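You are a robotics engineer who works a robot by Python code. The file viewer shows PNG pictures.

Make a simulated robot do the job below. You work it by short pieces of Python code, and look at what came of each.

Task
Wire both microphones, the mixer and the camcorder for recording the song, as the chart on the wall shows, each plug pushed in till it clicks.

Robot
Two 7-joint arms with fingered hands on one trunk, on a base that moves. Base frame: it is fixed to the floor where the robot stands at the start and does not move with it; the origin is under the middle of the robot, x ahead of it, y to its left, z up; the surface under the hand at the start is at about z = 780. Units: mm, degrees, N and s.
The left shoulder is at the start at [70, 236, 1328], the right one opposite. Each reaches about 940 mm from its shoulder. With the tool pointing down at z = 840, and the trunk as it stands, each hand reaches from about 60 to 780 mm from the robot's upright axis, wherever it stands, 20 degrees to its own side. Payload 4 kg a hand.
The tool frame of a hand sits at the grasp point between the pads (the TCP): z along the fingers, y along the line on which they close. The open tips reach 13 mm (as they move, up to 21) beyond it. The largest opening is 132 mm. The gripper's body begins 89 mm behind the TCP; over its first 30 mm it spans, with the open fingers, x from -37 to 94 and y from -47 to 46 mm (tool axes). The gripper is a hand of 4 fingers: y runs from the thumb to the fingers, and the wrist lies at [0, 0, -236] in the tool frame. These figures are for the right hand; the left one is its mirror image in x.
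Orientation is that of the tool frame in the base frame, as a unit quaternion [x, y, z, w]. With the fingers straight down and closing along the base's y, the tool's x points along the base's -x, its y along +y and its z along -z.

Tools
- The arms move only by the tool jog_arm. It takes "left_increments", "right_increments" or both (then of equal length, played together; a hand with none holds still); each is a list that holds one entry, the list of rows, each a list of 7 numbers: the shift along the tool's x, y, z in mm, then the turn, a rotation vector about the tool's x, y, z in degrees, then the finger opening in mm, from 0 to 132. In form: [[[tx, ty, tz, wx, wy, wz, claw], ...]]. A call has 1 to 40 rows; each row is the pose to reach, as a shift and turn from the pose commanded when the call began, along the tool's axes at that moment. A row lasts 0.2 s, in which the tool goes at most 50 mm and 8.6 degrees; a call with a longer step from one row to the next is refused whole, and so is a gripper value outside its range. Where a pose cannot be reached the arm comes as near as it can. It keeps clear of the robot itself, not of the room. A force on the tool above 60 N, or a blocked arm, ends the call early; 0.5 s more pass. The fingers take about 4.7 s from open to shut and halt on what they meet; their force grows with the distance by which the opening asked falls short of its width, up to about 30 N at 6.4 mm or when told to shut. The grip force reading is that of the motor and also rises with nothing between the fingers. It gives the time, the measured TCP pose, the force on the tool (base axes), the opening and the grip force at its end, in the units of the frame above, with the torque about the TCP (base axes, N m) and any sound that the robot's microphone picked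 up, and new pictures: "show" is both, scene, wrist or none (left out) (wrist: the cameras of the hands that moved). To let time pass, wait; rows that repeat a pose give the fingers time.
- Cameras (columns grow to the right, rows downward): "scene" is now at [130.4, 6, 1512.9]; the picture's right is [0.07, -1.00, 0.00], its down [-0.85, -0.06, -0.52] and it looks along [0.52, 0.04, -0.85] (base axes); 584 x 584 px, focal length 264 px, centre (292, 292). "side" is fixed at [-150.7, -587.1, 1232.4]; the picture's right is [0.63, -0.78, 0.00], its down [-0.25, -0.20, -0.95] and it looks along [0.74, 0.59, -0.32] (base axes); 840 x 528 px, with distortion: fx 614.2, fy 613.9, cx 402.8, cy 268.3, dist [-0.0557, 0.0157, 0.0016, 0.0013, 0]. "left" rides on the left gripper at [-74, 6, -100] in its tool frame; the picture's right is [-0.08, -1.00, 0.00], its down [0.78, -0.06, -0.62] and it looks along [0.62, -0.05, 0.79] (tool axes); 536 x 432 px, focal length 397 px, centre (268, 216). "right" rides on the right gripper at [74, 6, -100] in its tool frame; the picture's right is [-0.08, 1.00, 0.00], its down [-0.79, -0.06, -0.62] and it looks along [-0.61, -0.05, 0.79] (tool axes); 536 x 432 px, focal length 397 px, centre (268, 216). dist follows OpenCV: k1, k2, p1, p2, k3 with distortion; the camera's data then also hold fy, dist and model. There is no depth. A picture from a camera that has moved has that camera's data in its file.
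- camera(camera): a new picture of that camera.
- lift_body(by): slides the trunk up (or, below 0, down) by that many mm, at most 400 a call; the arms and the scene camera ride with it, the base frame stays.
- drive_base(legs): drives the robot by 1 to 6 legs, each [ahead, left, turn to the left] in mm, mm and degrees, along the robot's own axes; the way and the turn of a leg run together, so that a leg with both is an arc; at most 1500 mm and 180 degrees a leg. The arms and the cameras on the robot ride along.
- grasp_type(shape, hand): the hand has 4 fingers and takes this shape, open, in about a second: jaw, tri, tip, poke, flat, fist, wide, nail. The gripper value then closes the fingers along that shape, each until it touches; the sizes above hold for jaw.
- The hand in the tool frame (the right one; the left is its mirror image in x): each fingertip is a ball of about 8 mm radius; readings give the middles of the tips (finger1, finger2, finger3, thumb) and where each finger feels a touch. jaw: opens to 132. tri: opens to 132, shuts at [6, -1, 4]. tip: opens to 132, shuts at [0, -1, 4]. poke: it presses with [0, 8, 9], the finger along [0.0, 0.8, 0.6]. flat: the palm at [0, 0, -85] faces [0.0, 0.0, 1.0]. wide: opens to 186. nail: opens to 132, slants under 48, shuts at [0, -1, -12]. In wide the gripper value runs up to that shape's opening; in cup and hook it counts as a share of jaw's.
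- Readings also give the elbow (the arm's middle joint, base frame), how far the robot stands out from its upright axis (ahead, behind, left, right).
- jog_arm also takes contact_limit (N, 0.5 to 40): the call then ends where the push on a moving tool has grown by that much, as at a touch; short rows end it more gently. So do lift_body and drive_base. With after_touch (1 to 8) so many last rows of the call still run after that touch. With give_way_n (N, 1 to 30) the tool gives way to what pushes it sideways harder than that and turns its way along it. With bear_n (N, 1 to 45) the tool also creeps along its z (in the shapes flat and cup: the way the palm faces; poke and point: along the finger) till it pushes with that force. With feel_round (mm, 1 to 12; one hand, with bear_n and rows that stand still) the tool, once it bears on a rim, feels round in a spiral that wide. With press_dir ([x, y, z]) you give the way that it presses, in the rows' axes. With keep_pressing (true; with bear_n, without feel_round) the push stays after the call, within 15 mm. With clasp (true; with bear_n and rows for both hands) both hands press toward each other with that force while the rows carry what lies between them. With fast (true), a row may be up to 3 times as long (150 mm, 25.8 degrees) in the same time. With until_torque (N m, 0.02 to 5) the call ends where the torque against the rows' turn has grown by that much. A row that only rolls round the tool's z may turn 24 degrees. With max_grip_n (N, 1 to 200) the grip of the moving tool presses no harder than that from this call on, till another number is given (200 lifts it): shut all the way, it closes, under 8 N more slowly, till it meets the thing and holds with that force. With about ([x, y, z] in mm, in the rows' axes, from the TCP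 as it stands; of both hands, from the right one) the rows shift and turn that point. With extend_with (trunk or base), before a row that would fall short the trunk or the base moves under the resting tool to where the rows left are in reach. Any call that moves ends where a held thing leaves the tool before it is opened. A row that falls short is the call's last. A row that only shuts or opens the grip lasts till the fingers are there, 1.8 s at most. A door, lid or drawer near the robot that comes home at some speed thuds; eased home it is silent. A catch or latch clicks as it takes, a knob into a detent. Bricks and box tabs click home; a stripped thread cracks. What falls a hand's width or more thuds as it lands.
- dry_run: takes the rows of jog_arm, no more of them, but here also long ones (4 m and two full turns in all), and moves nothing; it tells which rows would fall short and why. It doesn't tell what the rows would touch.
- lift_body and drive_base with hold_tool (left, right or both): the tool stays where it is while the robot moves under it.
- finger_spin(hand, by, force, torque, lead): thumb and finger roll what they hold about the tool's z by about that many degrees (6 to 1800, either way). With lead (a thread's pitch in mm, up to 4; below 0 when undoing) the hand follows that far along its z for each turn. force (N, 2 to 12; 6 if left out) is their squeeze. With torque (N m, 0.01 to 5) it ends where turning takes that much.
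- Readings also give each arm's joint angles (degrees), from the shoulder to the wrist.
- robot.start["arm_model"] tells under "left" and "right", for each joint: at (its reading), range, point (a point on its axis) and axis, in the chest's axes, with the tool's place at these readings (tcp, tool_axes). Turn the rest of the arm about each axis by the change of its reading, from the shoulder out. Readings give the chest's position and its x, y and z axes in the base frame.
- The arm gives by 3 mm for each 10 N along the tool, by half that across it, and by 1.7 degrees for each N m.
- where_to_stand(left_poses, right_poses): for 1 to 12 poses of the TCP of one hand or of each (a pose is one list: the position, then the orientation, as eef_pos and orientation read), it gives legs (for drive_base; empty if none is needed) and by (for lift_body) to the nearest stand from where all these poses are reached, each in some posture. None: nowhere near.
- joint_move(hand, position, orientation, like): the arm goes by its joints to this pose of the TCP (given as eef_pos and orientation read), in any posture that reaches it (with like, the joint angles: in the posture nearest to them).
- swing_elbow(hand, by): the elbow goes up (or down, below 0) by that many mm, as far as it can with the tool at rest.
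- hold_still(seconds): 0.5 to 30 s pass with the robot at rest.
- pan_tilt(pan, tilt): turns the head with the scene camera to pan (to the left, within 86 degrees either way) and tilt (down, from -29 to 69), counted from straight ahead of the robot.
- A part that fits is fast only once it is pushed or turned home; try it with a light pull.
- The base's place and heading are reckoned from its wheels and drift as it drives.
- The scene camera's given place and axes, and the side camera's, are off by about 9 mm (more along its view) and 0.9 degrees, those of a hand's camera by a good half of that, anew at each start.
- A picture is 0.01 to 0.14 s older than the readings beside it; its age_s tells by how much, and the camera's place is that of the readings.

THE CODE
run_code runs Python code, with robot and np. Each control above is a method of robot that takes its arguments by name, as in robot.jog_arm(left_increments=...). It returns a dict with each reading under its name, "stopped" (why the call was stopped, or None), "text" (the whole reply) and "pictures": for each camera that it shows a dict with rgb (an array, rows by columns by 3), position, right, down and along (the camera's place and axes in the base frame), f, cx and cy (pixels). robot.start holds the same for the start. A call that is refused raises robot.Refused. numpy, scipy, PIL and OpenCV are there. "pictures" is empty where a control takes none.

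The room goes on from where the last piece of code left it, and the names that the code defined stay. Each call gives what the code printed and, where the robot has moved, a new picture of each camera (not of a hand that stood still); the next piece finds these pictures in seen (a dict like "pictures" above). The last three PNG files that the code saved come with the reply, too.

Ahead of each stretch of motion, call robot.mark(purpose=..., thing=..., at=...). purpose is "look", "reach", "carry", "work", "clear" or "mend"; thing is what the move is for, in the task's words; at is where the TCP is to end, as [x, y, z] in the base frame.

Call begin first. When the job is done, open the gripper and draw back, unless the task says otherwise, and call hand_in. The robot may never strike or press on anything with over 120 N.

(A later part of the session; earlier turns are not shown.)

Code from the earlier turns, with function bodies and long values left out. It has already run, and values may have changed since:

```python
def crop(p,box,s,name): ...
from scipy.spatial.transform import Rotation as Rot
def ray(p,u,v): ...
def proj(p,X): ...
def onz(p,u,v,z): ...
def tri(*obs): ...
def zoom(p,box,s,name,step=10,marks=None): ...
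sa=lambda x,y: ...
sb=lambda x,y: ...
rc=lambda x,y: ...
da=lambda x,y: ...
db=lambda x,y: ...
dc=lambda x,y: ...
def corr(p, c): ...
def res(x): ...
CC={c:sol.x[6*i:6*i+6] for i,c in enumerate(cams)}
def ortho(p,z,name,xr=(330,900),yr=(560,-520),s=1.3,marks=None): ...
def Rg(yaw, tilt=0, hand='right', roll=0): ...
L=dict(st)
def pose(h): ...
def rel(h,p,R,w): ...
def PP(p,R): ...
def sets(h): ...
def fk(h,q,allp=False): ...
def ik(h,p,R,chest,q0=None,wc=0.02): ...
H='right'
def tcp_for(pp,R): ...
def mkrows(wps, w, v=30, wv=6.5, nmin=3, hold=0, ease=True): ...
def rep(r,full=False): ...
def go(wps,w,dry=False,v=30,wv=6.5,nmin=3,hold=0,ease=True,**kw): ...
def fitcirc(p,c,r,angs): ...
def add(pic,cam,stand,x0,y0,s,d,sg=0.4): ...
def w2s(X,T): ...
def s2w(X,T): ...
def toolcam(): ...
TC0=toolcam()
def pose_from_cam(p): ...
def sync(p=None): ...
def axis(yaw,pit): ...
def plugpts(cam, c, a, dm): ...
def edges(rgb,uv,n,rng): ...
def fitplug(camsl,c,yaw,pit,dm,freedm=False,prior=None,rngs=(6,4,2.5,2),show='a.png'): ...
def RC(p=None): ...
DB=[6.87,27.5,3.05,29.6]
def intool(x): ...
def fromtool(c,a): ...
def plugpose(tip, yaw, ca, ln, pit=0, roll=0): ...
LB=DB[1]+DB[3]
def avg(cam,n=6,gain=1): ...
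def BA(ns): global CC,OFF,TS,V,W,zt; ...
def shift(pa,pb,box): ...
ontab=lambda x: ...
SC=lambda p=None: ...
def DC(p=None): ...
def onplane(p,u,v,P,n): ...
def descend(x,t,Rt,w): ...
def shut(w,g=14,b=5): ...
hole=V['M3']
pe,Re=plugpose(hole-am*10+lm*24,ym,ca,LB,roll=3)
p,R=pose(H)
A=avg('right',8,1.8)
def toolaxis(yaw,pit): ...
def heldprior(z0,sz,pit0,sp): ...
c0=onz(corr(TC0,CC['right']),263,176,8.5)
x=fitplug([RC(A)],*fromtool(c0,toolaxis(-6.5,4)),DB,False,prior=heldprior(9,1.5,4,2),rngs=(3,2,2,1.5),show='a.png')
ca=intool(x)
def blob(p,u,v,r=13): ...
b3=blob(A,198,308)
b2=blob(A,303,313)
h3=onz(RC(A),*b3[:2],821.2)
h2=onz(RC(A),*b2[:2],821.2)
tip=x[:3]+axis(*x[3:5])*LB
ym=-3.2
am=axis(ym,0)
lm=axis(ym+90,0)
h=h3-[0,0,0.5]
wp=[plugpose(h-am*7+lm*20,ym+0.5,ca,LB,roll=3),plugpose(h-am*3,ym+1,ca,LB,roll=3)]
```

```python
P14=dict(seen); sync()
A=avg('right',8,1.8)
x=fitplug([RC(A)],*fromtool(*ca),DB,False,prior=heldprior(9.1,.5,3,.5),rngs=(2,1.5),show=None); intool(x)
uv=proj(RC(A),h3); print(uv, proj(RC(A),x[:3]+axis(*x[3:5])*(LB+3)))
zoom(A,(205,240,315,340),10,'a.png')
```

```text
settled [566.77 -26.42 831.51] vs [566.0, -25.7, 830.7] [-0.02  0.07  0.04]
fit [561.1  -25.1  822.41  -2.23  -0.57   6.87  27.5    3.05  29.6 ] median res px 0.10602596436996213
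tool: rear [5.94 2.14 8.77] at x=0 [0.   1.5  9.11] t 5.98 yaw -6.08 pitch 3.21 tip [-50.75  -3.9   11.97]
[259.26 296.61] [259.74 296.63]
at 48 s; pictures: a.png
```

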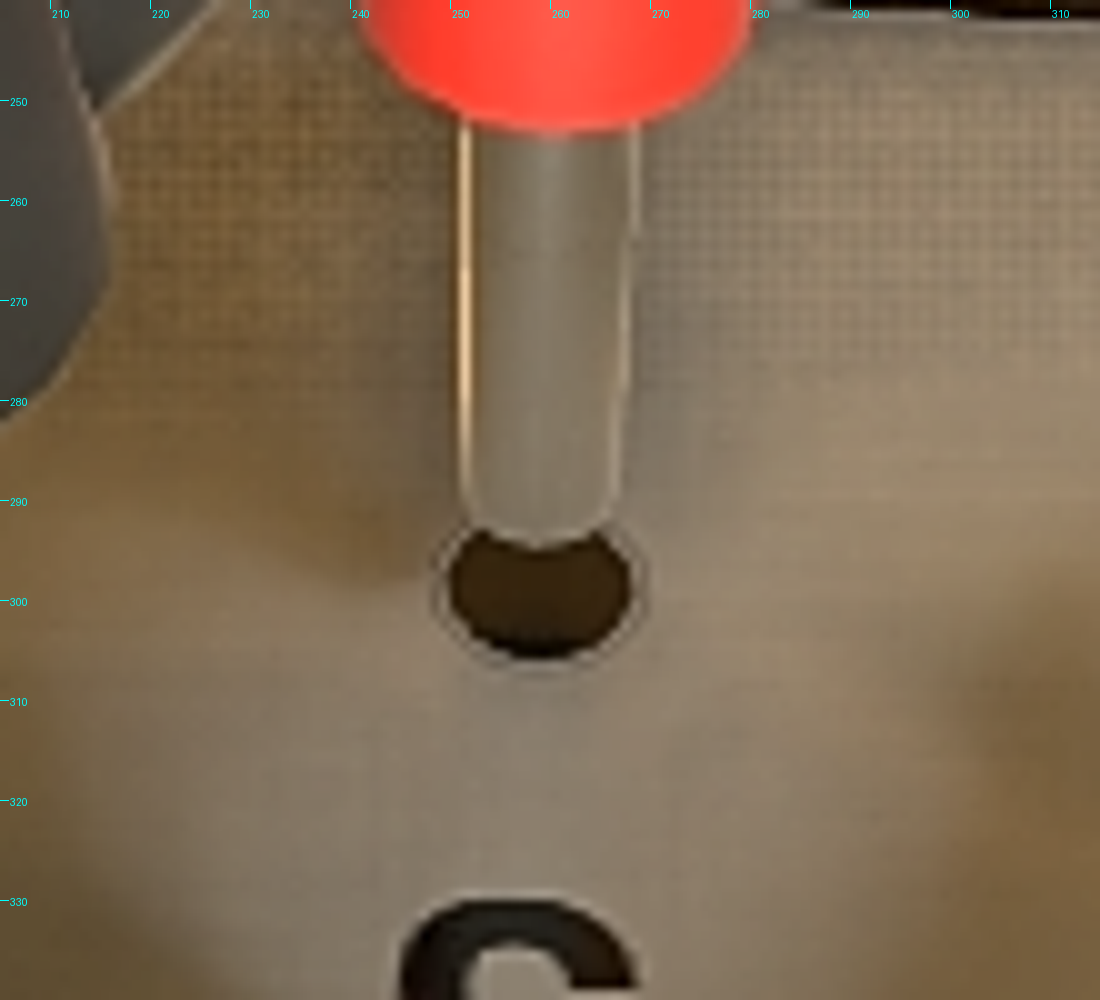

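```python
b2=blob(A,368.5,306.5); C=RC(A)
h3=onz(C,259.1,298.6,821.2); h2=onz(C,*b2[:2],821.2); s=45/np.linalg.norm(h2-h3); h=C['position']+(h3-C['position'])*s
p,R=pose(H); tip=p+R.apply(ca[0]+ca[1]*LB); print(s,h,tip)
dz=np.clip(h[2]-0.3-tip[2],-1,1); gap=(h-tip)@am; print(dz,gap)
robot.mark(purpose='work',thing='push the red plug into mixer 3',at=list(map(float,p+am*(gap+30))))
p1=p+[0,0,dz]
r=go([(p1+am*1.5,R),(p1+am*(gap+16),R)],0,v=3,ease=False,contact_limit=3)
```

```text
0.9949815756476329 [622.56 -27.73 821.71] [618.1  -27.19 821.97]
-0.5600291913495994 4.4902826408496
clock: 50.0
right_eef_pos: [582.2, -27.5, 829.2]
right_orientation: [-0.034, 0.999, -0.023, 0.022]
right_wrist_force: [-0.8, 0.7, -0.6]
right_torque: [0.03, 0.01, 0.0]
right_gripper_width: 10.8
right_grasp_force: 14.8
right_fingertips: [[22.9, 87.1, 0.5], [0.1, 13.5, 3.8], [-23.6, 83.7, 2.1], [0.4, -11.2, 3.0]]
right_touch: [-, [0.9, 8.6, 4.8], -, [-0.6, -6.0, 4.8]]
right_joint angles: [80.5, 55.7, -110.1, 83.4, -60.5, -5.8, 24.6]
right joints allow a turn about the tool's z of: [150.0, -210.0]
stopped in row 7 (right hand): the force on the tool changed by as much as was asked; the commanded pose now lies on the row's line, as far along as the tool got
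err [-5.03  0.06 -1.75] [ 0.02 -0.07 -0.04]
at 50 s; pictures: scene, right, side
```

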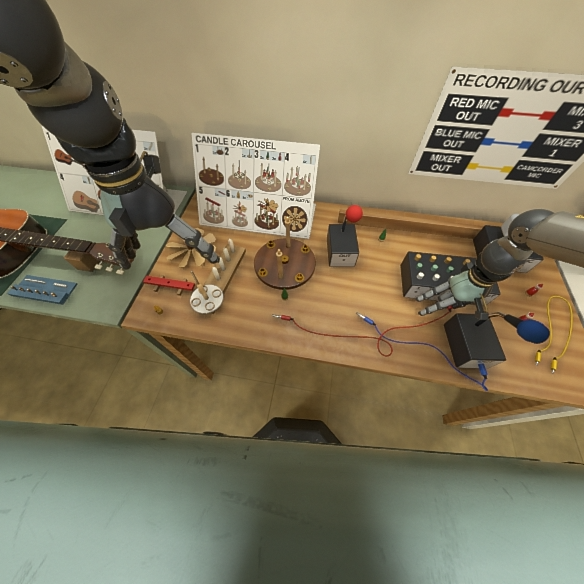

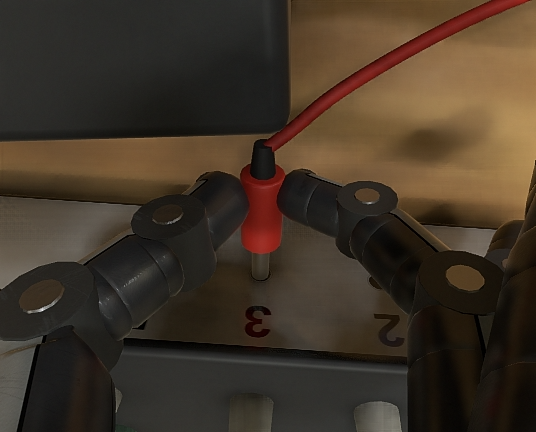

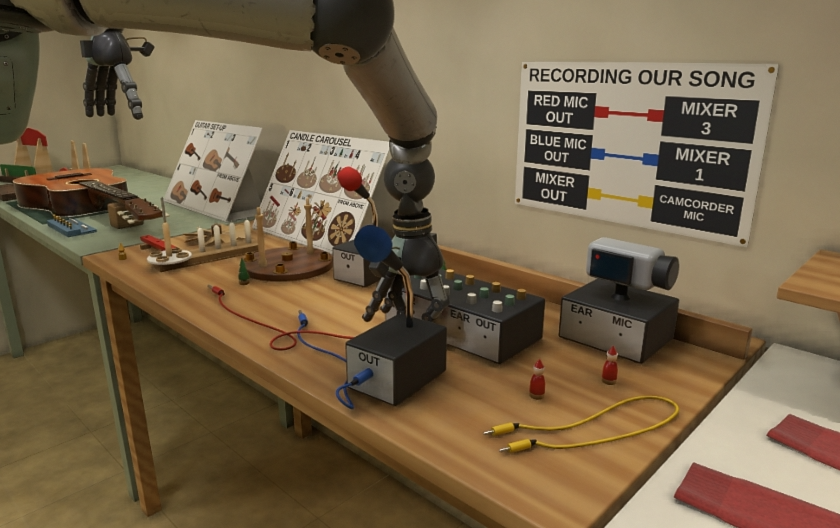

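```python
sync(); p,R=pose(H)
R2=Rot.from_euler('z',2.5,degrees=True)*R
r=go([(p+am*14,R2),(p+am*26,R2)],0,v=2,ease=False,contact_limit=20,max_grip_n=20)
```

```text
settled [582.26 -27.01 829.57] vs [582.2, -27.5, 829.2] [-0.01 -0.05 -0.04]
clock: 53.2
right_eef_pos: [603.5, -28.7, 828.2]
right_orientation: [-0.055, 0.998, -0.023, 0.018]
right_wrist_force: [-11.4, 1.3, 1.1]
right_torque: [0.0, 0.04, -0.03]
right_gripper_width: 10.1
right_grasp_force: 20.1
right_fingertips: [[22.9, 87.1, 0.5], [0.1, 13.5, 3.8], [-23.6, 83.7, 2.1], [0.3, -11.0, 3.3]]
right_touch: [-, [0.7, 8.4, 5.8], -, [-0.7, -4.8, 4.6]]
right_joint angles: [80.6, 52.2, -110.0, 77.2, -61.0, -3.0, 20.2]
right joints allow a turn about the tool's z of: [160.0, -200.0]
heard: snap
err [-4.72 -0.24 -1.37] [-0.07  0.56 -0.06]
at 53 s; pictures: scene, right, side
```

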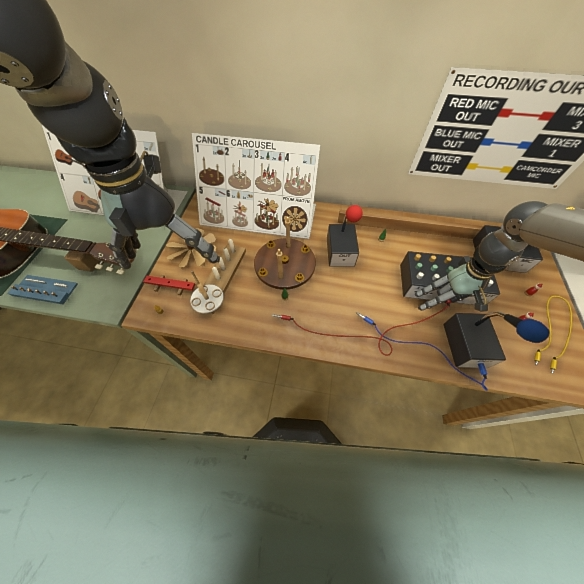

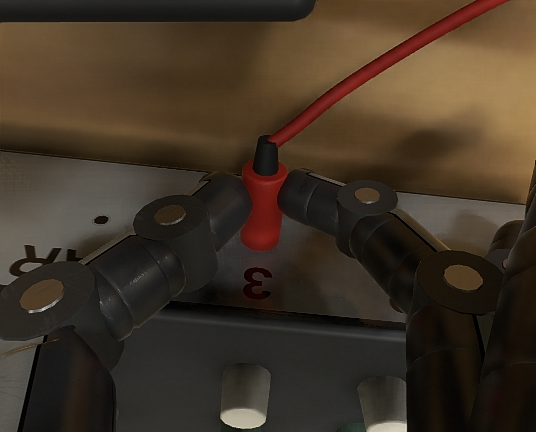

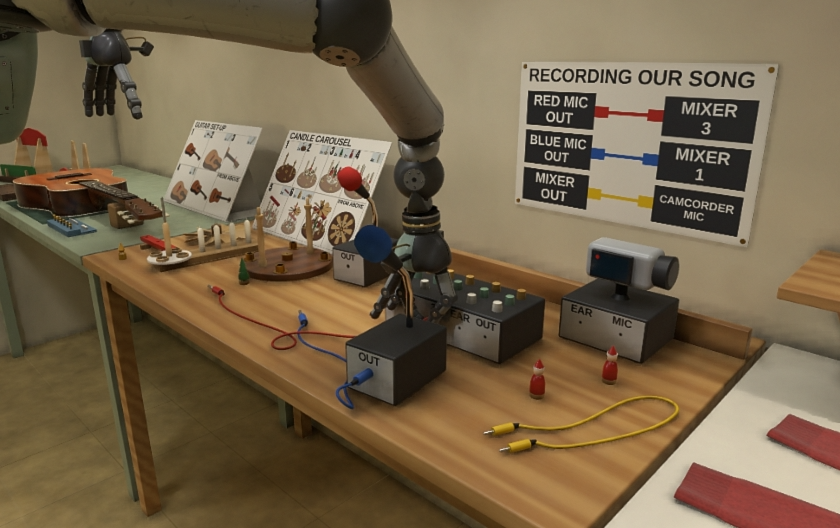

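```python
P15=dict(seen); sync(); p,R=pose(H)
r=go([(p-am*8.3,R)],0,v=2,ease=False,hold=2)
q=robot.camera(camera='scene')['pictures']['scene']
ortho(SC(q),787,'a.png',xr=(420,640),yr=(280,0),s=4.5)
zoom(avg('right',4,2),(180,110,350,310),5,'b.png')
```

```text
settled [603.11 -28.17 829.66] vs [603.5, -28.7, 828.2] [ 0.02  0.04 -0.01]
clock: 54.7
right_eef_pos: [601.5, -27.6, 830.2]
right_orientation: [-0.056, 0.998, -0.022, 0.024]
right_wrist_force: [0.9, 1.2, -1.1]
right_mean force: [0.5, 0.84, -1.31]
right_torque: [-0.01, 0.0, -0.1]
right_gripper_width: 10.1
right_grasp_force: 19.6
right_fingertips: [[22.9, 87.1, 0.5], [0.1, 13.5, 3.8], [-23.6, 83.7, 2.1], [0.3, -11.0, 3.3]]
right_touch: [-, [1.6, 7.7, 5.7], -, [-1.1, -4.7, 7.0]]
right_joint angles: [80.6, 53.4, -109.8, 79.1, -60.5, -4.0, 20.6]
right joints allow a turn about the tool's z of: [160.0, -200.0]
err [6.68 0.1  0.54] [ 0.13 -0.71  0.14]
at 55 s; pictures: scene, side, a.png, b.png
```

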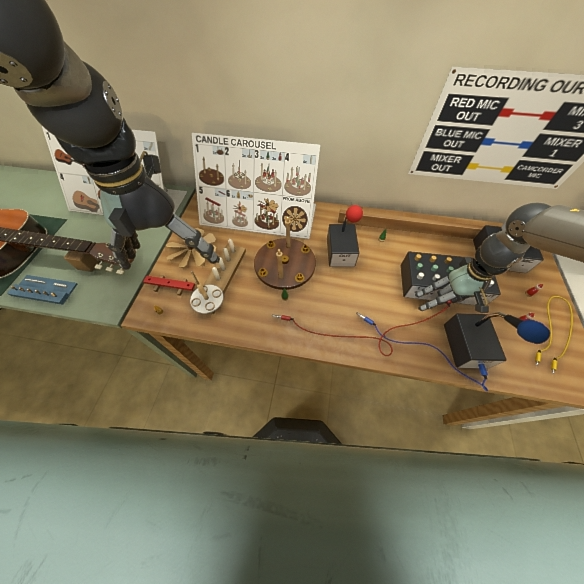

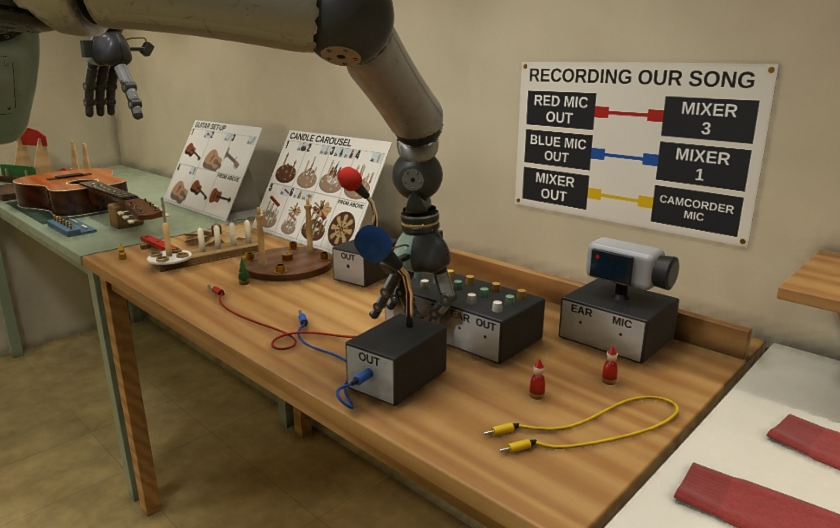

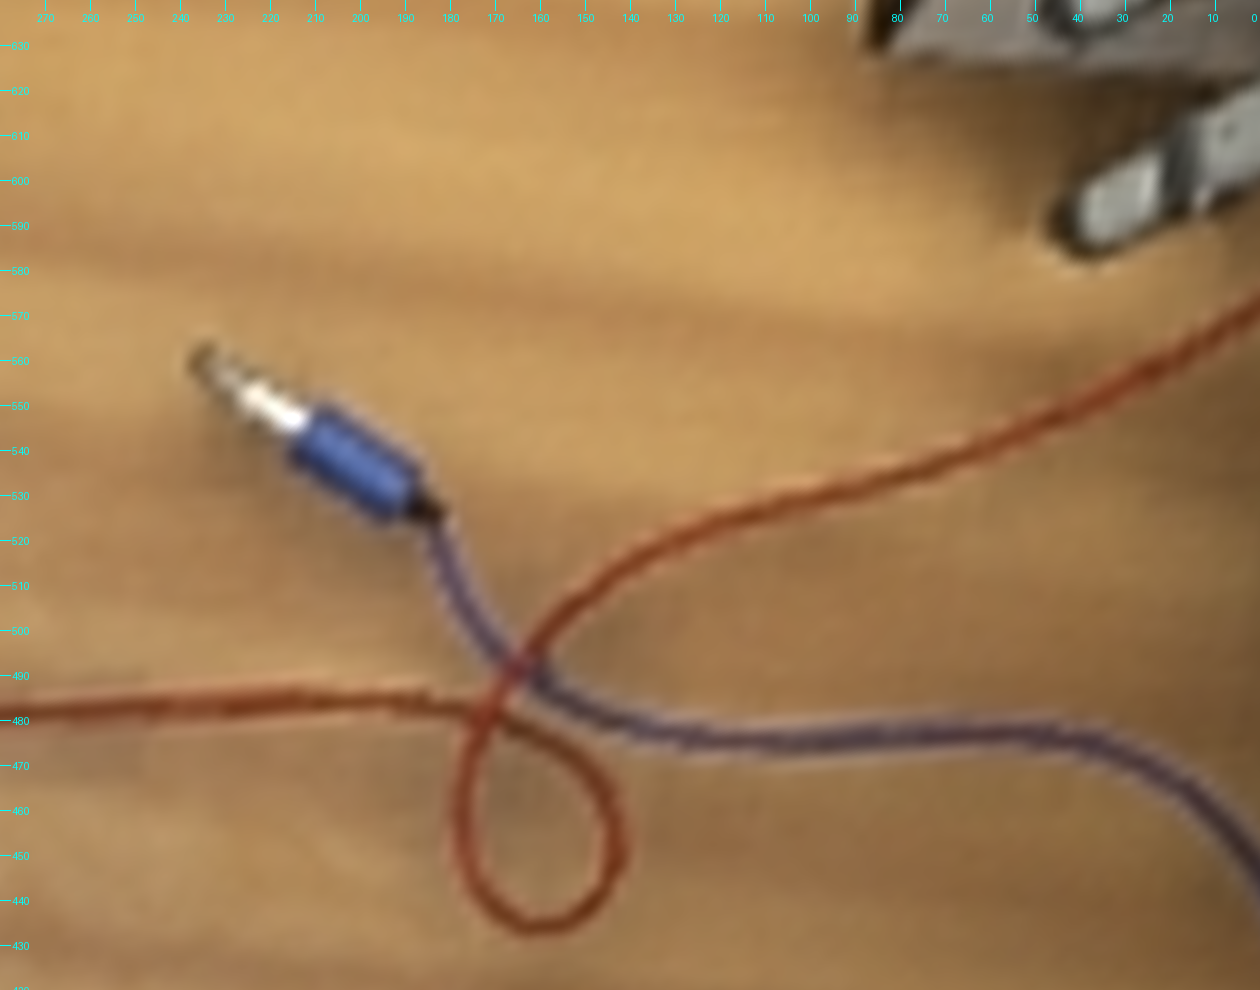

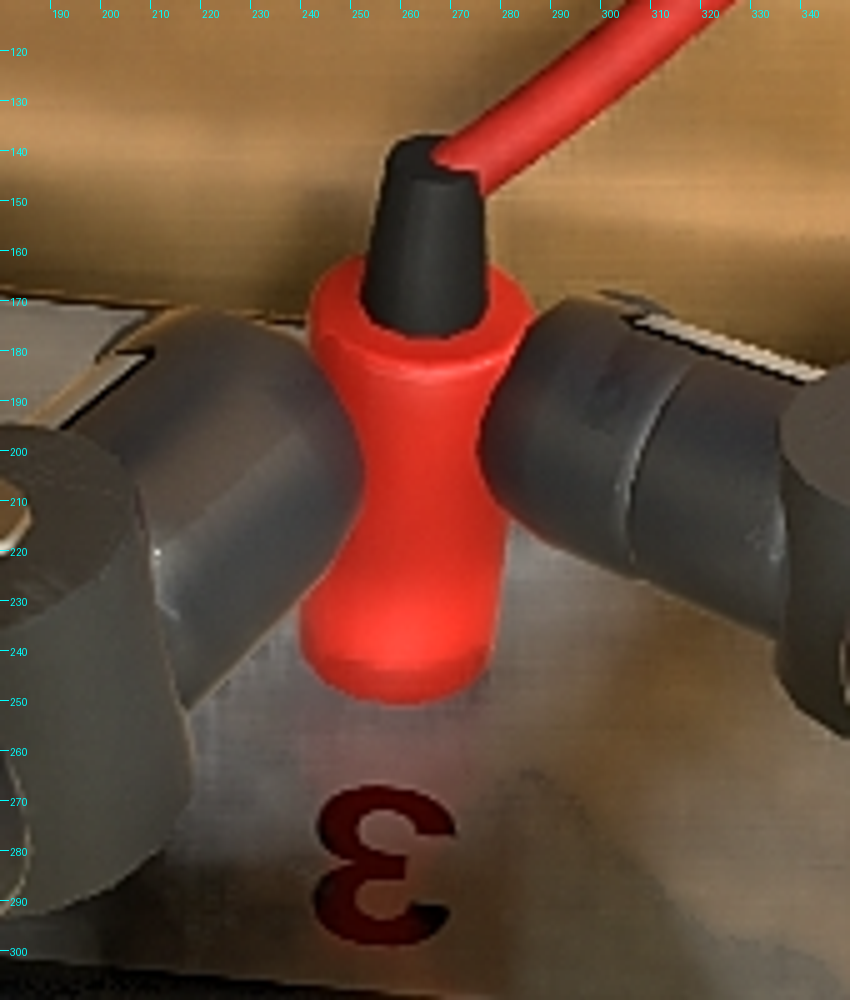

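```python
p,R=pose(H)
r=go([(p-am*1.6,R)],0,v=2,nmin=1,ease=False,hold=2)
if r['right_mean force'][0]>1:
    p,R=pose(H)
    robot.mark(purpose='clear',thing='red plug in mixer 3',at=list(map(float,p+[-3,0,25])))
    r=robot.jog_arm(right_increments=[[[-1,0,0,0,0,0,23]]]); L.update(r); print(r['right_gripper_width'],r['stopped'],r.get('heard'))
    p,R=pose(H)
    yb=56.6; cb=np.array([530.5,190.5,787.]); pg=cb+axis(yb,0)*10; Rb=Rg(yb,4,roll=1)
    robot.mark(purpose='reach',thing='blue cable, second plug',at=list(map(float,tcp_for(pg,Rb))))
    wp=[(p+[-3,0,22],R),([580,30,868],Rg(14,4,roll=2)),(tcp_for(pg+[3,-25,55],Rb),Rb),(tcp_for(pg+[0,0,18],Rb),Rb)]
    r=go(wp,23,v=25)
```

```text
clock: 55.4
right_eef_pos: [601.2, -27.6, 829.9]
right_orientation: [-0.056, 0.998, -0.023, 0.025]
right_wrist_force: [3.9, 0.4, 1.3]
right_mean force: [3.62, 0.34, 0.27]
right_torque: [0.01, 0.0, -0.08]
right_gripper_width: 10.1
right_grasp_force: 19.3
right_fingertips: [[22.9, 87.1, 0.5], [0.1, 13.5, 3.8], [-23.2, 84.6, 0.8], [0.3, -11.0, 3.3]]
right_touch: [-, [0.4, 7.7, 6.9], -, [-0.9, -5.9, 6.6]]
right_joint angles: [80.5, 53.6, -109.7, 79.4, -60.4, -4.3, 20.8]
right joints allow a turn about the tool's z of: [160.0, -200.0]
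err [ 1.3  -0.09 -0.3 ] [-0.11 -0.12 -0.  ]
25.5 None None
clock: 60.4
right_eef_pos: [535.9, 200.9, 813.7]
right_orientation: [-0.474, 0.88, 0.008, 0.035]
right_wrist_force: [0.2, -0.6, 0.1]
right_torque: [0.03, -0.01, 0.03]
right_gripper_width: 25.4
right_grasp_force: 0.1
right_fingertips: [[24.0, 98.8, -7.7], [-0.5, 20.3, 4.7], [-23.1, 102.6, -11.8], [0.0, -20.1, 3.0]]
right_joint angles: [79.1, 38.5, -112.3, 99.4, -58.4, -14.5, 2.3]
right joints allow a turn about the tool's z of: [180.0, -190.0]
err [ 0.79  2.21 -0.27] [-0.08 -0.06 -0.02]
at 60 s; pictures: scene, right, side
```

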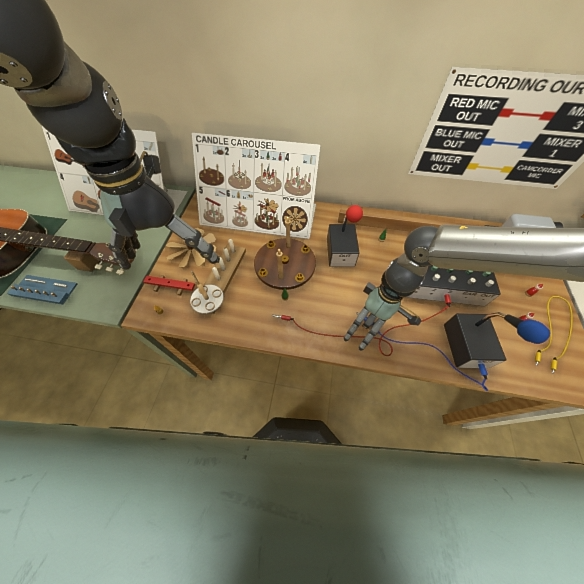

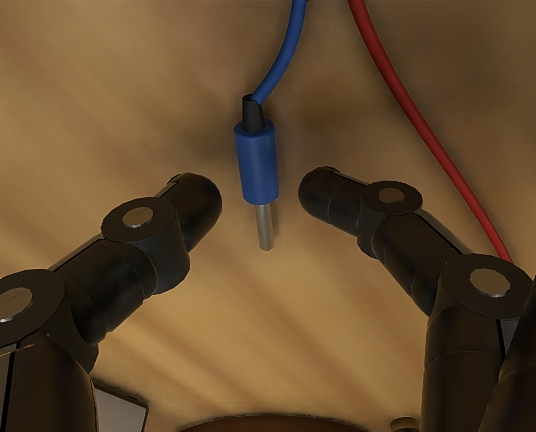

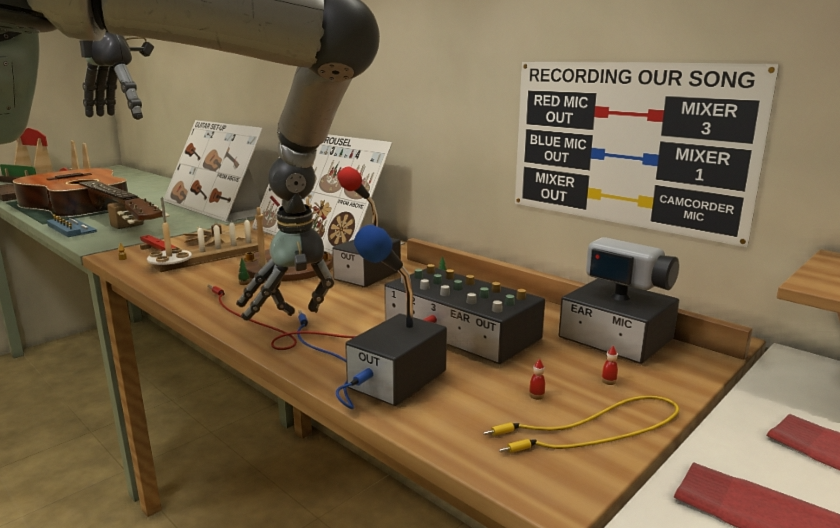

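```python
P16=dict(seen); sync()
def init(u0,v0,u1,v1,z):
    c=onz(RC(),u0,v0,z); t=onz(RC(),u1,v1,z); return c,np.degrees(np.arctan2(*(t-c)[1::-1]))
c,y0=init(254,129,266,248,787.1)
x=fitplug([RC()],c,y0,0,DB,False,prior=ontab,rngs=(4,3,2,2)); intool(x)
assert np.linalg.norm(x[:3]-c)<3
PIN=np.array([0,0.3,9.])
Rb=Rg(x[3],4,roll=0.5)
r=descend(x,10,Rb,23)
if r['stopped'] and r['right_eef_pos'][2]<798: r=shut(23)
```

```text
settled [536.79 199.95 812.96] vs [535.9, 200.9, 813.7] [-0.1  -0.11 -0.08]
fit [530.94 189.58 786.35  56.39   0.1    6.87  27.5    3.05  29.6 ] median res px 0.13397941588279702
tool: rear [13.68 -0.28 25.74] at x=0 [ 0.   -0.31 26.66] t 13.71 yaw -0.12 pitch 3.85 tip [-43.29  -0.4   29.57]
clock: 62.6
right_eef_pos: [536.0, 197.3, 794.1]
right_orientation: [-0.474, 0.88, 0.012, 0.032]
right_wrist_force: [0.3, -0.3, 1.2]
right_torque: [0.01, 0.02, 0.03]
right_gripper_width: 19.8
right_grasp_force: 10.9
right_fingertips: [[22.8, 94.1, -5.0], [0.6, 9.0, 2.8], [-22.8, 98.0, -8.0], [0.1, -15.3, 1.1]]
right_touch: [-, [-0.2, 4.7, 4.4], -, [0.2, -7.7, 4.3]]
right_joint angles: [77.1, 38.3, -112.7, 96.7, -56.2, -14.1, -0.1]
right joints allow a turn about the tool's z of: [180.0, -180.0]
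stopped in row 8 (right hand): the force on the tool changed by as much as was asked; the commanded pose now lies on the row's line, as far along as the tool got
err [-0.32  0.04  3.77] [-0.11  0.04  0.21]
clock: 63.8
right_eef_pos: [536.5, 197.2, 794.0]
right_orientation: [-0.474, 0.88, 0.012, 0.033]
right_wrist_force: [1.3, -0.9, 5.0]
right_mean force: [0.64, -1.11, 3.51]
right_torque: [-0.01, -0.01, -0.02]
right_gripper_width: 15.8
right_grasp_force: 14.4
right_fingertips: [[22.6, 79.5, 3.0], [0.4, 10.6, 2.7], [-23.4, 80.1, 3.3], [0.5, -13.0, 2.6]]
right_touch: [-, [-0.1, 6.5, 5.2], -, [1.7, -7.6, 5.5]]
right_joint angles: [76.9, 38.2, -112.7, 96.4, -56.0, -14.3, -0.4]
right joints allow a turn about the tool's z of: [180.0, -180.0]
at 64 s; pictures: scene, right, side, a.png
```

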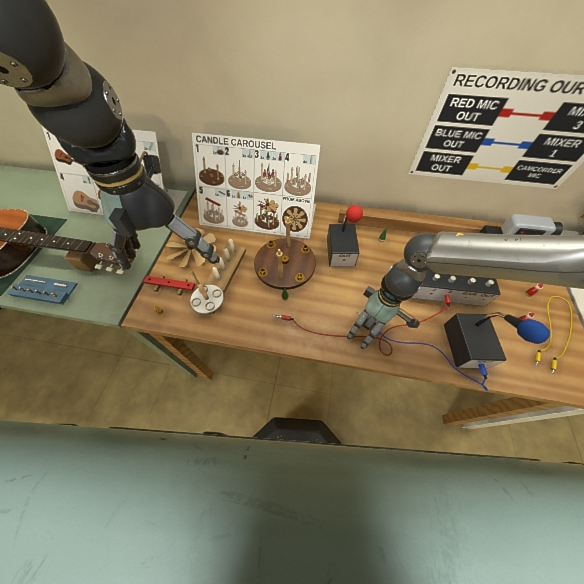

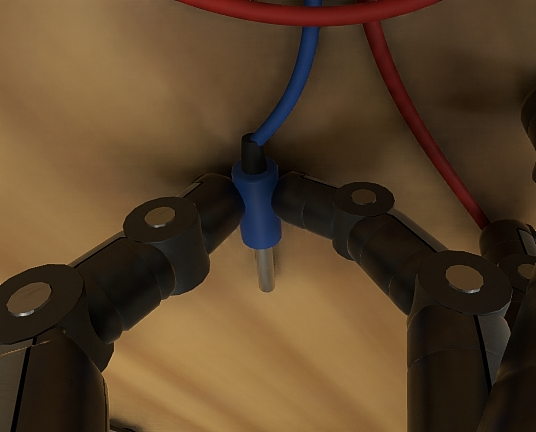

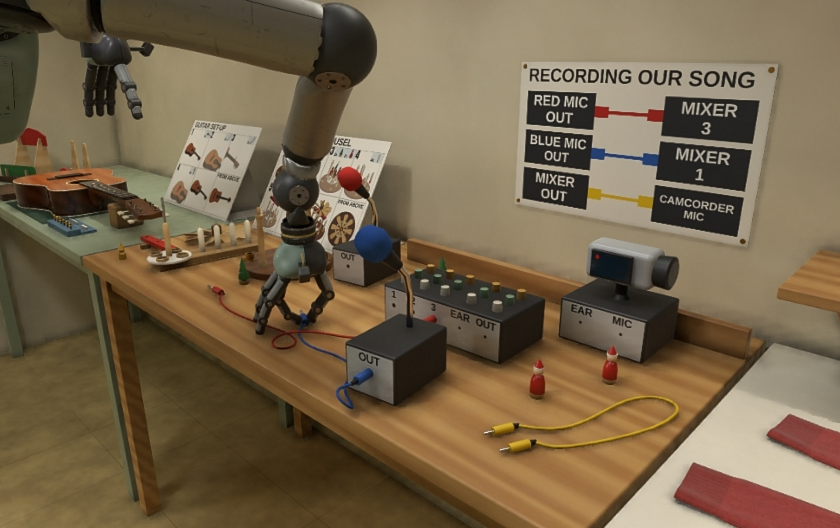

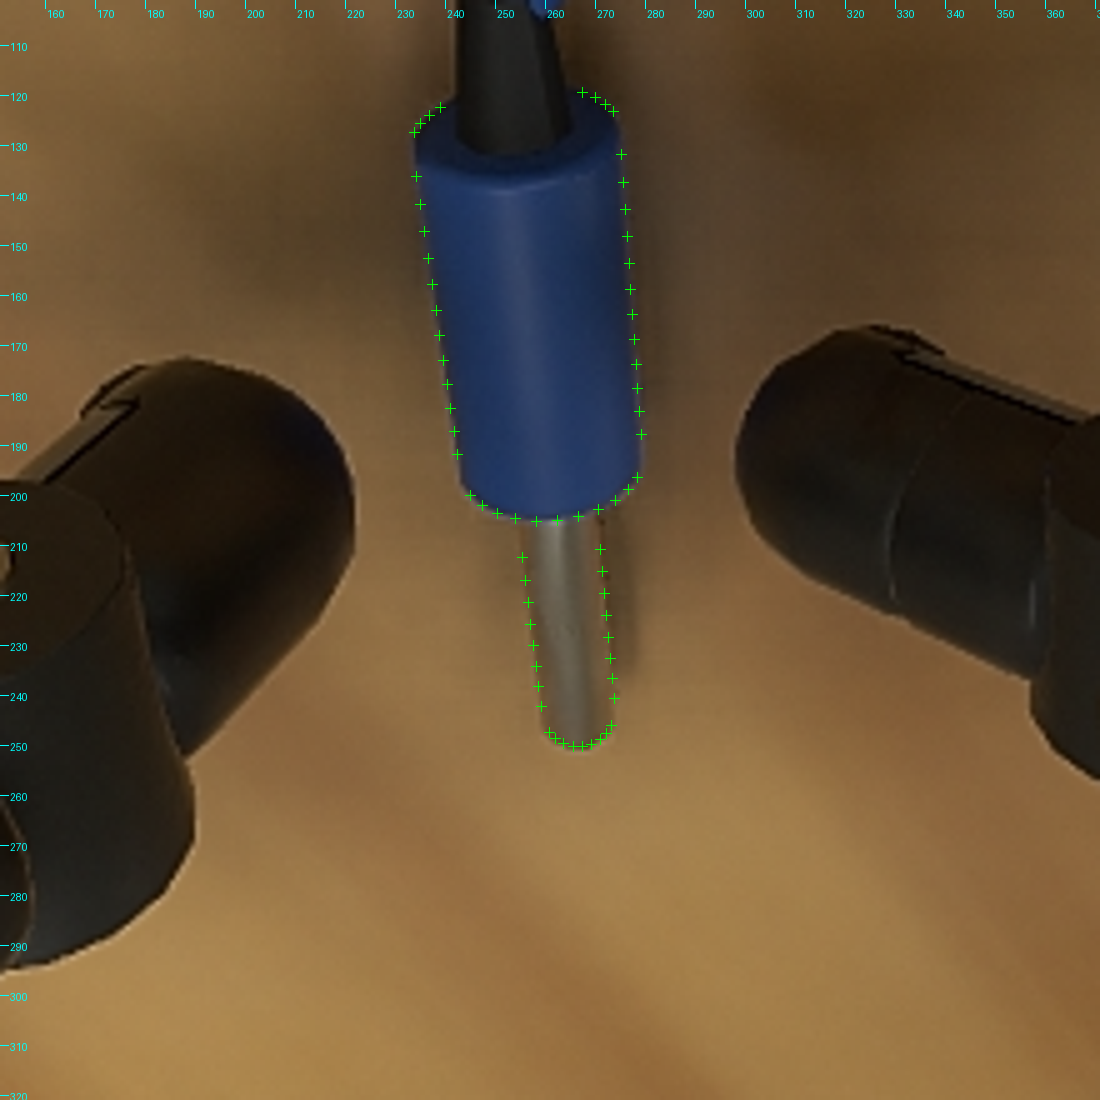

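```python
P17=dict(seen); sync()
def fitheld(A,u0,v0,u1,v1,pit,dm,z0=9,show='a.png',sp=1.5):
    T=corr(TC0,CC['right']); n=toolaxis(0,pit+90); P=np.array([0,0,z0])
    c=onplane(T,u0,v0,P,n); t=onplane(T,u1,v1,P,n); a=(t-c)/np.linalg.norm(t-c)
    x=fitplug([RC(A)],*fromtool(c,a),dm,False,prior=heldprior(z0,1.5,pit,sp),rngs=(3,2,2,1.5),show=show)
    return x,intool(x)
x,ca=fitheld(avg('right',5,1.5),255,168,267,290,4,DB)
assert abs(ca[0][0]-10)<4 and abs(ca[0][2]-8.5)<3
hole=V['M1']; pe,Re=plugpose(hole-am*10+[0,0,2],ym,ca,LB)
robot.mark(purpose='carry',thing='blue plug to mixer 1',at=list(map(float,pe)))
p,R=pose(H)
wp=[(p+[2,-1,18],R),([556,160,830],Rg(28,4)),([563,100,833],Rg(3,4)),(pe,Re)]
r=go(wp,0,v=18)
```

```text
settled [536.63 198.38 794.14] vs [536.5, 197.2, 794.0] [-0.02 -0.16  0.04]
fit [531.87 191.1  786.33  56.02   0.85   6.87  27.5    3.05  29.6 ] median res px 0.10095249977653453
tool: rear [9.23 0.06 7.17] at x=0 [ 0.   -0.04  7.69] t 9.24 yaw -0.63 pitch 3.21 tip [-47.78  -0.56  10.37]
clock: 67.2
right_eef_pos: [567.6, 63.7, 827.8]
right_orientation: [0.022, 0.999, 0.002, 0.024]
right_wrist_force: [-0.4, -0.5, -0.7]
right_torque: [0.0, 0.0, 0.0]
right_gripper_width: 14.8
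right_grasp_force: 13.7
right_fingertips: [[23.1, 78.3, 2.8], [0.4, 10.6, 2.7], [-23.2, 77.5, 3.1], [0.5, -13.0, 2.6]]
right_touch: [-, [0.0, 6.0, 4.8], -, [-0.5, -6.9, 4.2]]
right_joint angles: [76.5, 52.1, -103.9, 91.8, -63.0, -10.8, 41.5]
right joints allow a turn about the tool's z of: [140.0, -230.0]
err [-2.36 -1.3  -3.04] [0.31 0.45 0.06]
at 67 s; pictures: scene, right, side, a.png
```

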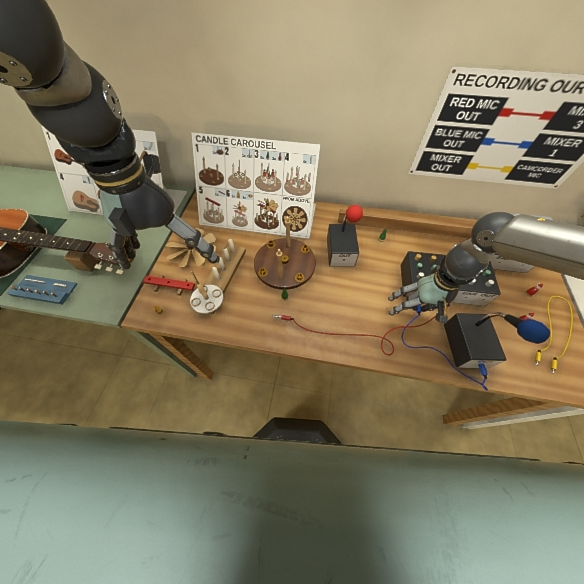

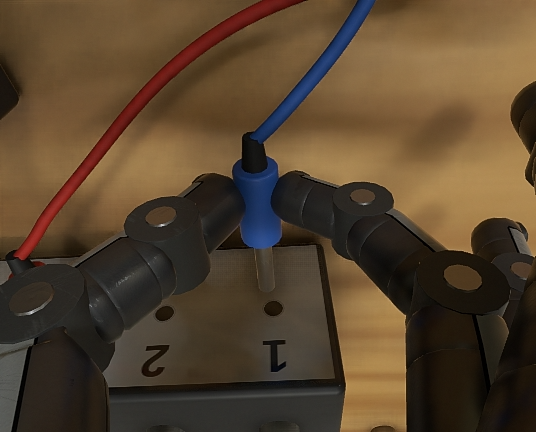

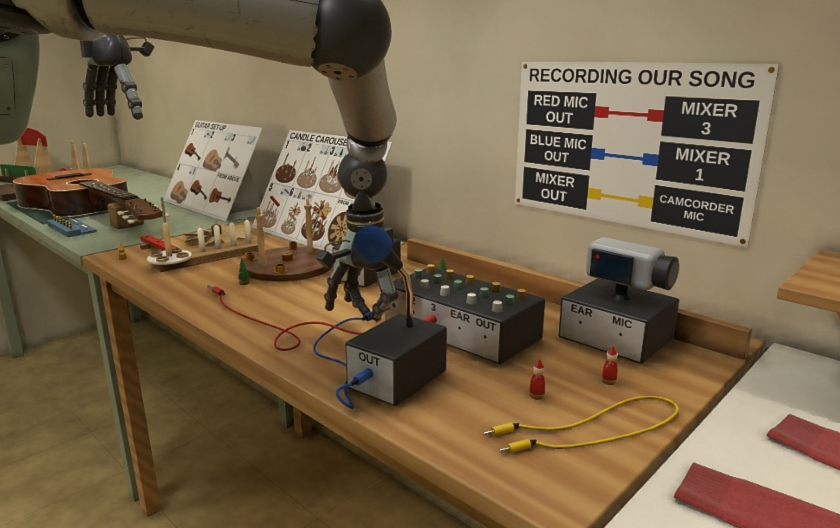

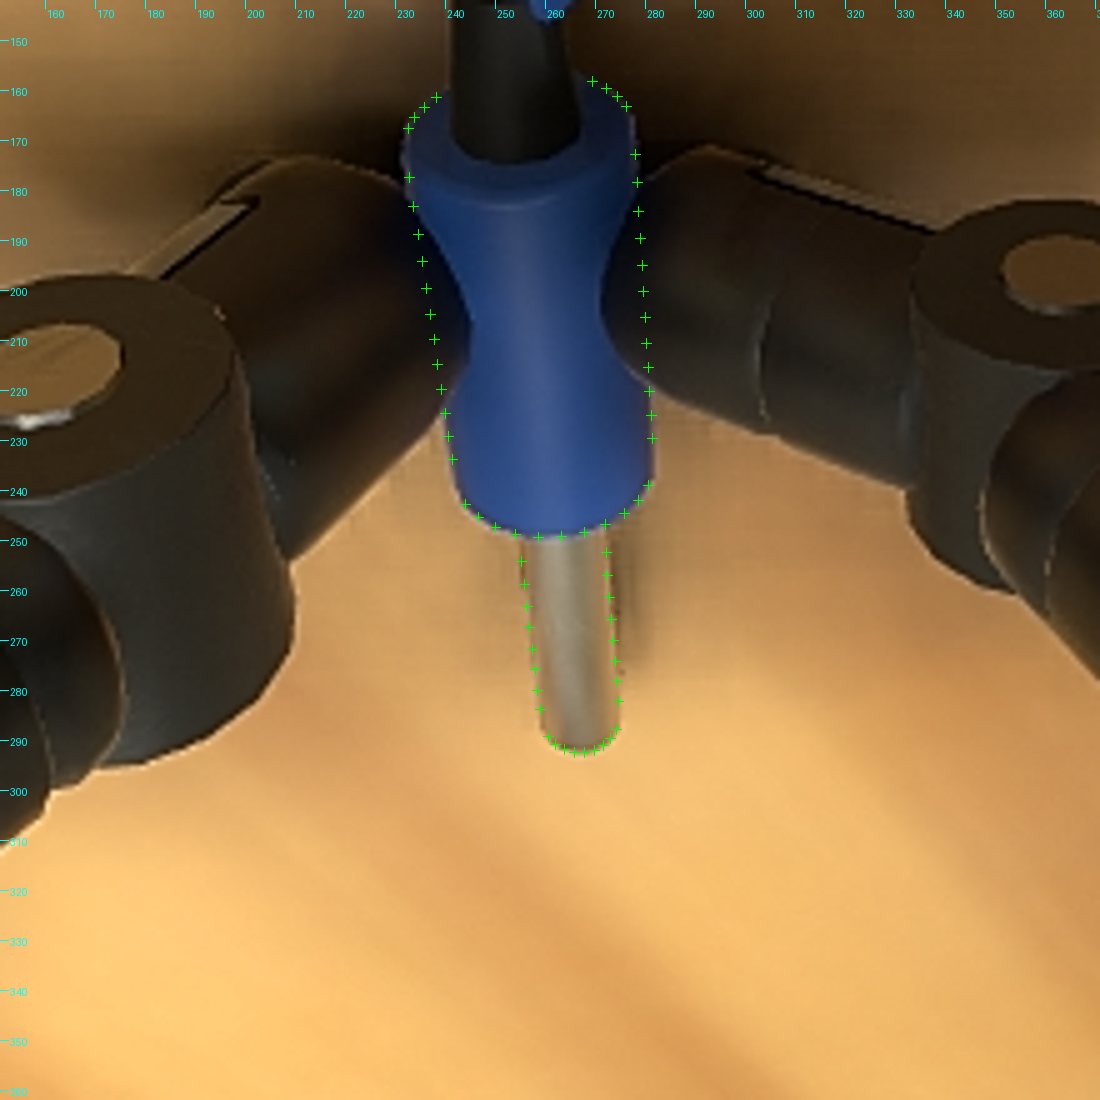

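```python
P18=dict(seen); sync()
A=avg('right',8,1.8); C=RC(A)
x=fitplug([C],*fromtool(*ca),DB,False,prior=heldprior(8.5,1,3.3,1),rngs=(3,2,1.5)); ca=intool(x)
b1=blob(A,273,308.5); b2=blob(A,164,313.5,12); print(b1,b2)
h1=onz(C,*b1[:2],821.2); h2=onz(C,*b2[:2],821.2); s=45/np.linalg.norm(h2-h1); h=C['position']+(h1-C['position'])*s
p,R=pose(H); tip=p+R.apply(ca[0]+ca[1]*LB); print(s,h1,h,tip,(h-tip)@am,(h-tip)@lm)
```

```text
settled [567.82  65.01 829.67] vs [567.6, 63.7, 827.8] [-0.02 -0.03 -0.22]
fit [559.    65.48 821.3   -3.27   0.19   6.87  27.5    3.05  29.6 ] median res px 0.09484888446094969
tool: rear [9.22 0.01 7.93] at x=0 [ 0.   -0.08  8.35] t 9.23 yaw -0.53 pitch 2.59 tip [-47.82  -0.52  10.51]
(np.float64(273.2731006755129), np.float64(308.8188804348223), np.float64(18.418863117458187)) (np.float64(164.51507642970108), np.float64(313.75612000215057), np.float64(18.604743196312967))
0.9846474766931151 [629.01  62.9  821.2 ] [626.93  63.12 822.74] [616.01  62.22 821.48] 10.853678834997767 1.5068204644442034
at 67 s; pictures: a.png
```

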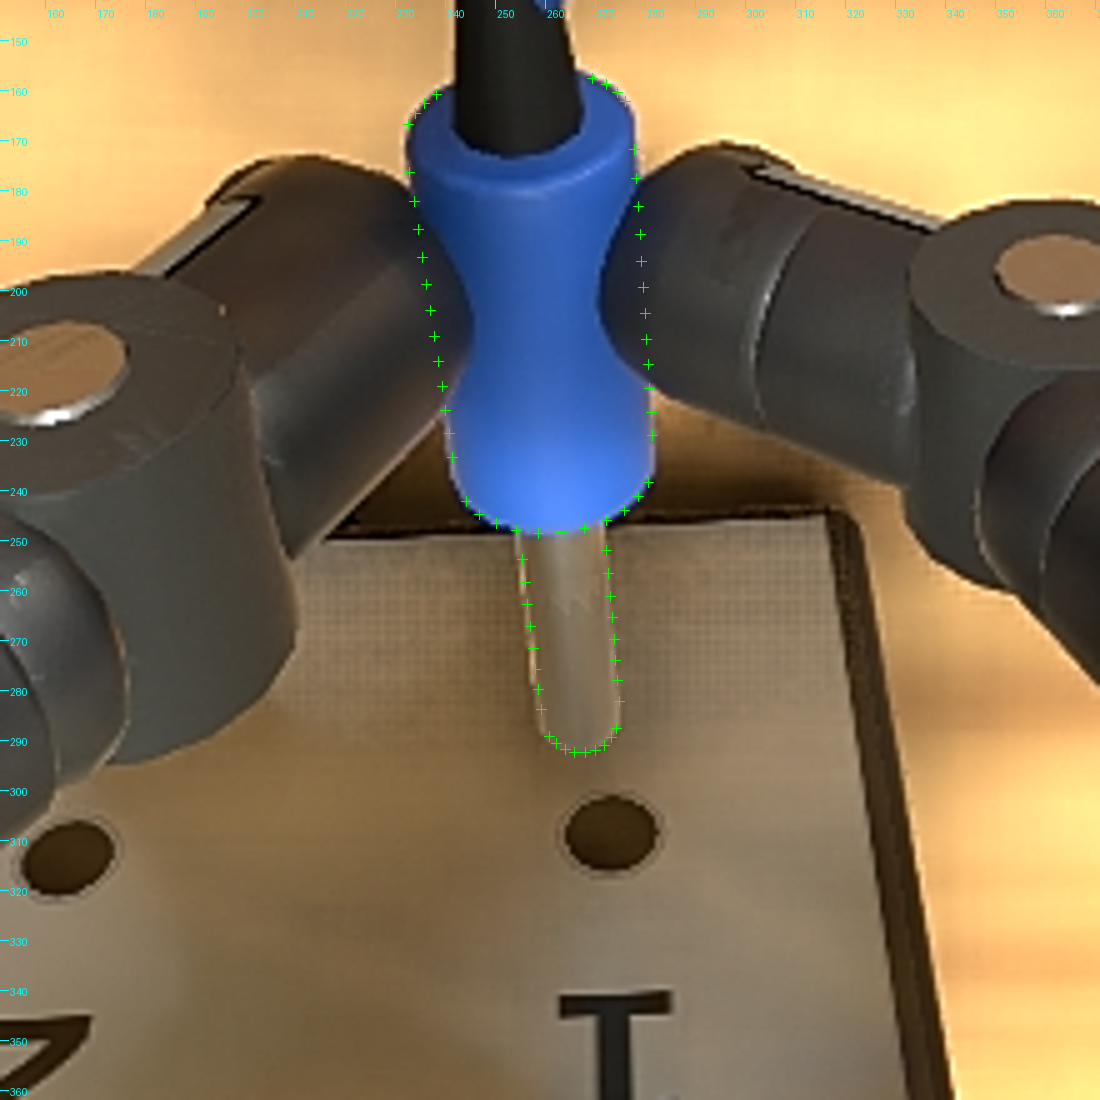

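```python
h=h-[0,0,0.4]
robot.mark(purpose='work',thing='push the blue plug into mixer 1',at=list(map(float,p+h-tip+am*30)))
r=go([(p+h-tip+am*t,R) for t in(-6,10)],0,v=3,ease=False,contact_limit=3)
```

```text
clock: 69.3
right_eef_pos: [588.4, 64.1, 828.2]
right_orientation: [0.021, 0.999, 0.002, 0.024]
right_wrist_force: [0.0, 0.6, 0.4]
right_torque: [0.03, -0.01, 0.03]
right_gripper_width: 14.8
right_grasp_force: 13.9
right_fingertips: [[23.1, 78.3, 2.8], [0.4, 10.6, 2.7], [-23.2, 77.5, 3.1], [0.5, -13.0, 2.6]]
right_touch: [-, [-0.4, 5.9, 4.4], -, [0.2, -7.6, 4.4]]
right_joint angles: [76.7, 49.6, -103.5, 87.0, -63.3, -9.0, 39.5]
right joints allow a turn about the tool's z of: [140.0, -220.0]
err [-0.32 -1.25 -2.33] [0.01 0.03 0.34]
at 69 s; pictures: scene, right, side
```

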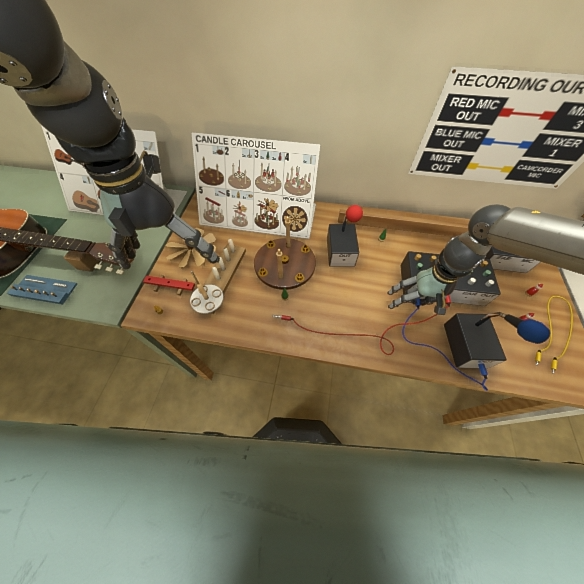

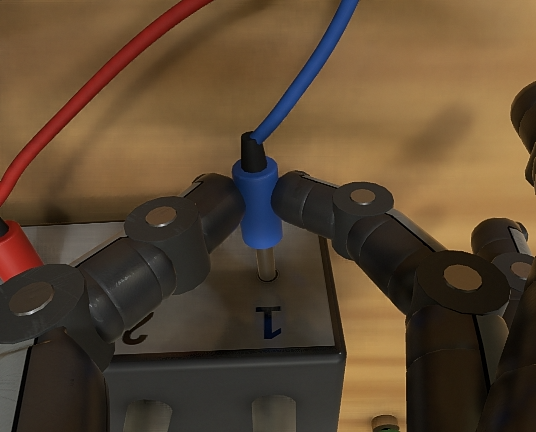

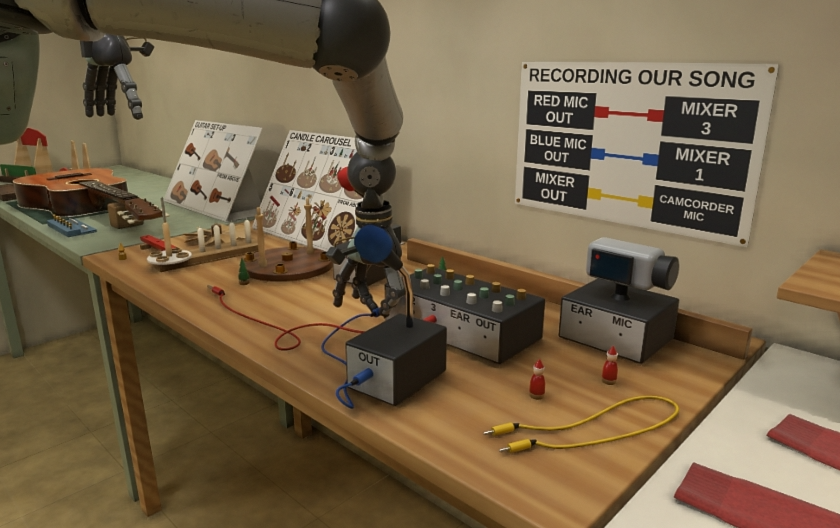

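```python
sync(); p,R=pose(H)
r=go([(p+am*27.5,R)],0,v=2.2,ease=False,contact_limit=20,max_grip_n=20)
def pull(a,r):
    f=-np.array(r['right_wrist_force'])@a; p,R=pose(H)
    return go([(p-a*(3.3+0.52*f),R)],0,v=2.5,ease=False,hold=2)
if 'snap' in r['text']: r=pull(am,r)
```

```text
settled [589.22  62.85 829.92] vs [588.4, 64.1, 828.2] [-0.07 -0.14 -0.16]
clock: 72.3
right_eef_pos: [611.2, 62.7, 828.3]
right_orientation: [0.022, 1.0, 0.003, 0.02]
right_wrist_force: [-13.7, 0.9, 2.9]
right_torque: [0.0, 0.03, -0.02]
right_gripper_width: 12.9
right_grasp_force: 20.4
right_fingertips: [[23.1, 78.3, 2.8], [0.4, 10.6, 2.7], [-23.2, 77.5, 3.1], [0.4, -13.1, 2.4]]
right_touch: [-, [-0.7, 5.4, 5.0], -, [0.1, -5.8, 3.0]]
right_joint angles: [76.9, 46.1, -103.2, 79.9, -64.0, -6.2, 36.6]
right joints allow a turn about the tool's z of: [140.0, -220.0]
heard: snap
err [-5.47  1.38 -1.62] [0.2  0.59 0.05]
clock: 73.8
right_eef_pos: [609.7, 63.3, 828.1]
right_orientation: [0.023, 0.999, 0.002, 0.028]
right_wrist_force: [4.8, -1.2, 0.8]
right_mean force: [4.13, -0.97, 0.92]
right_torque: [-0.04, -0.06, 0.0]
right_gripper_width: 12.8
right_grasp_force: 19.8
right_fingertips: [[23.1, 78.3, 2.8], [0.4, 10.6, 2.7], [-23.2, 77.5, 3.1], [0.4, -13.1, 2.4]]
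right_touch: [-, [0.3, 6.1, 5.4], -, [-0.7, -6.9, 3.9]]
right_joint angles: [77.8, 47.2, -104.8, 82.6, -62.6, -7.0, 38.3]
right joints allow a turn about the tool's z of: [140.0, -220.0]
err [ 8.92  0.02 -0.2 ] [-0.13 -0.92 -0.12]
at 74 s; pictures: scene, right, side
```

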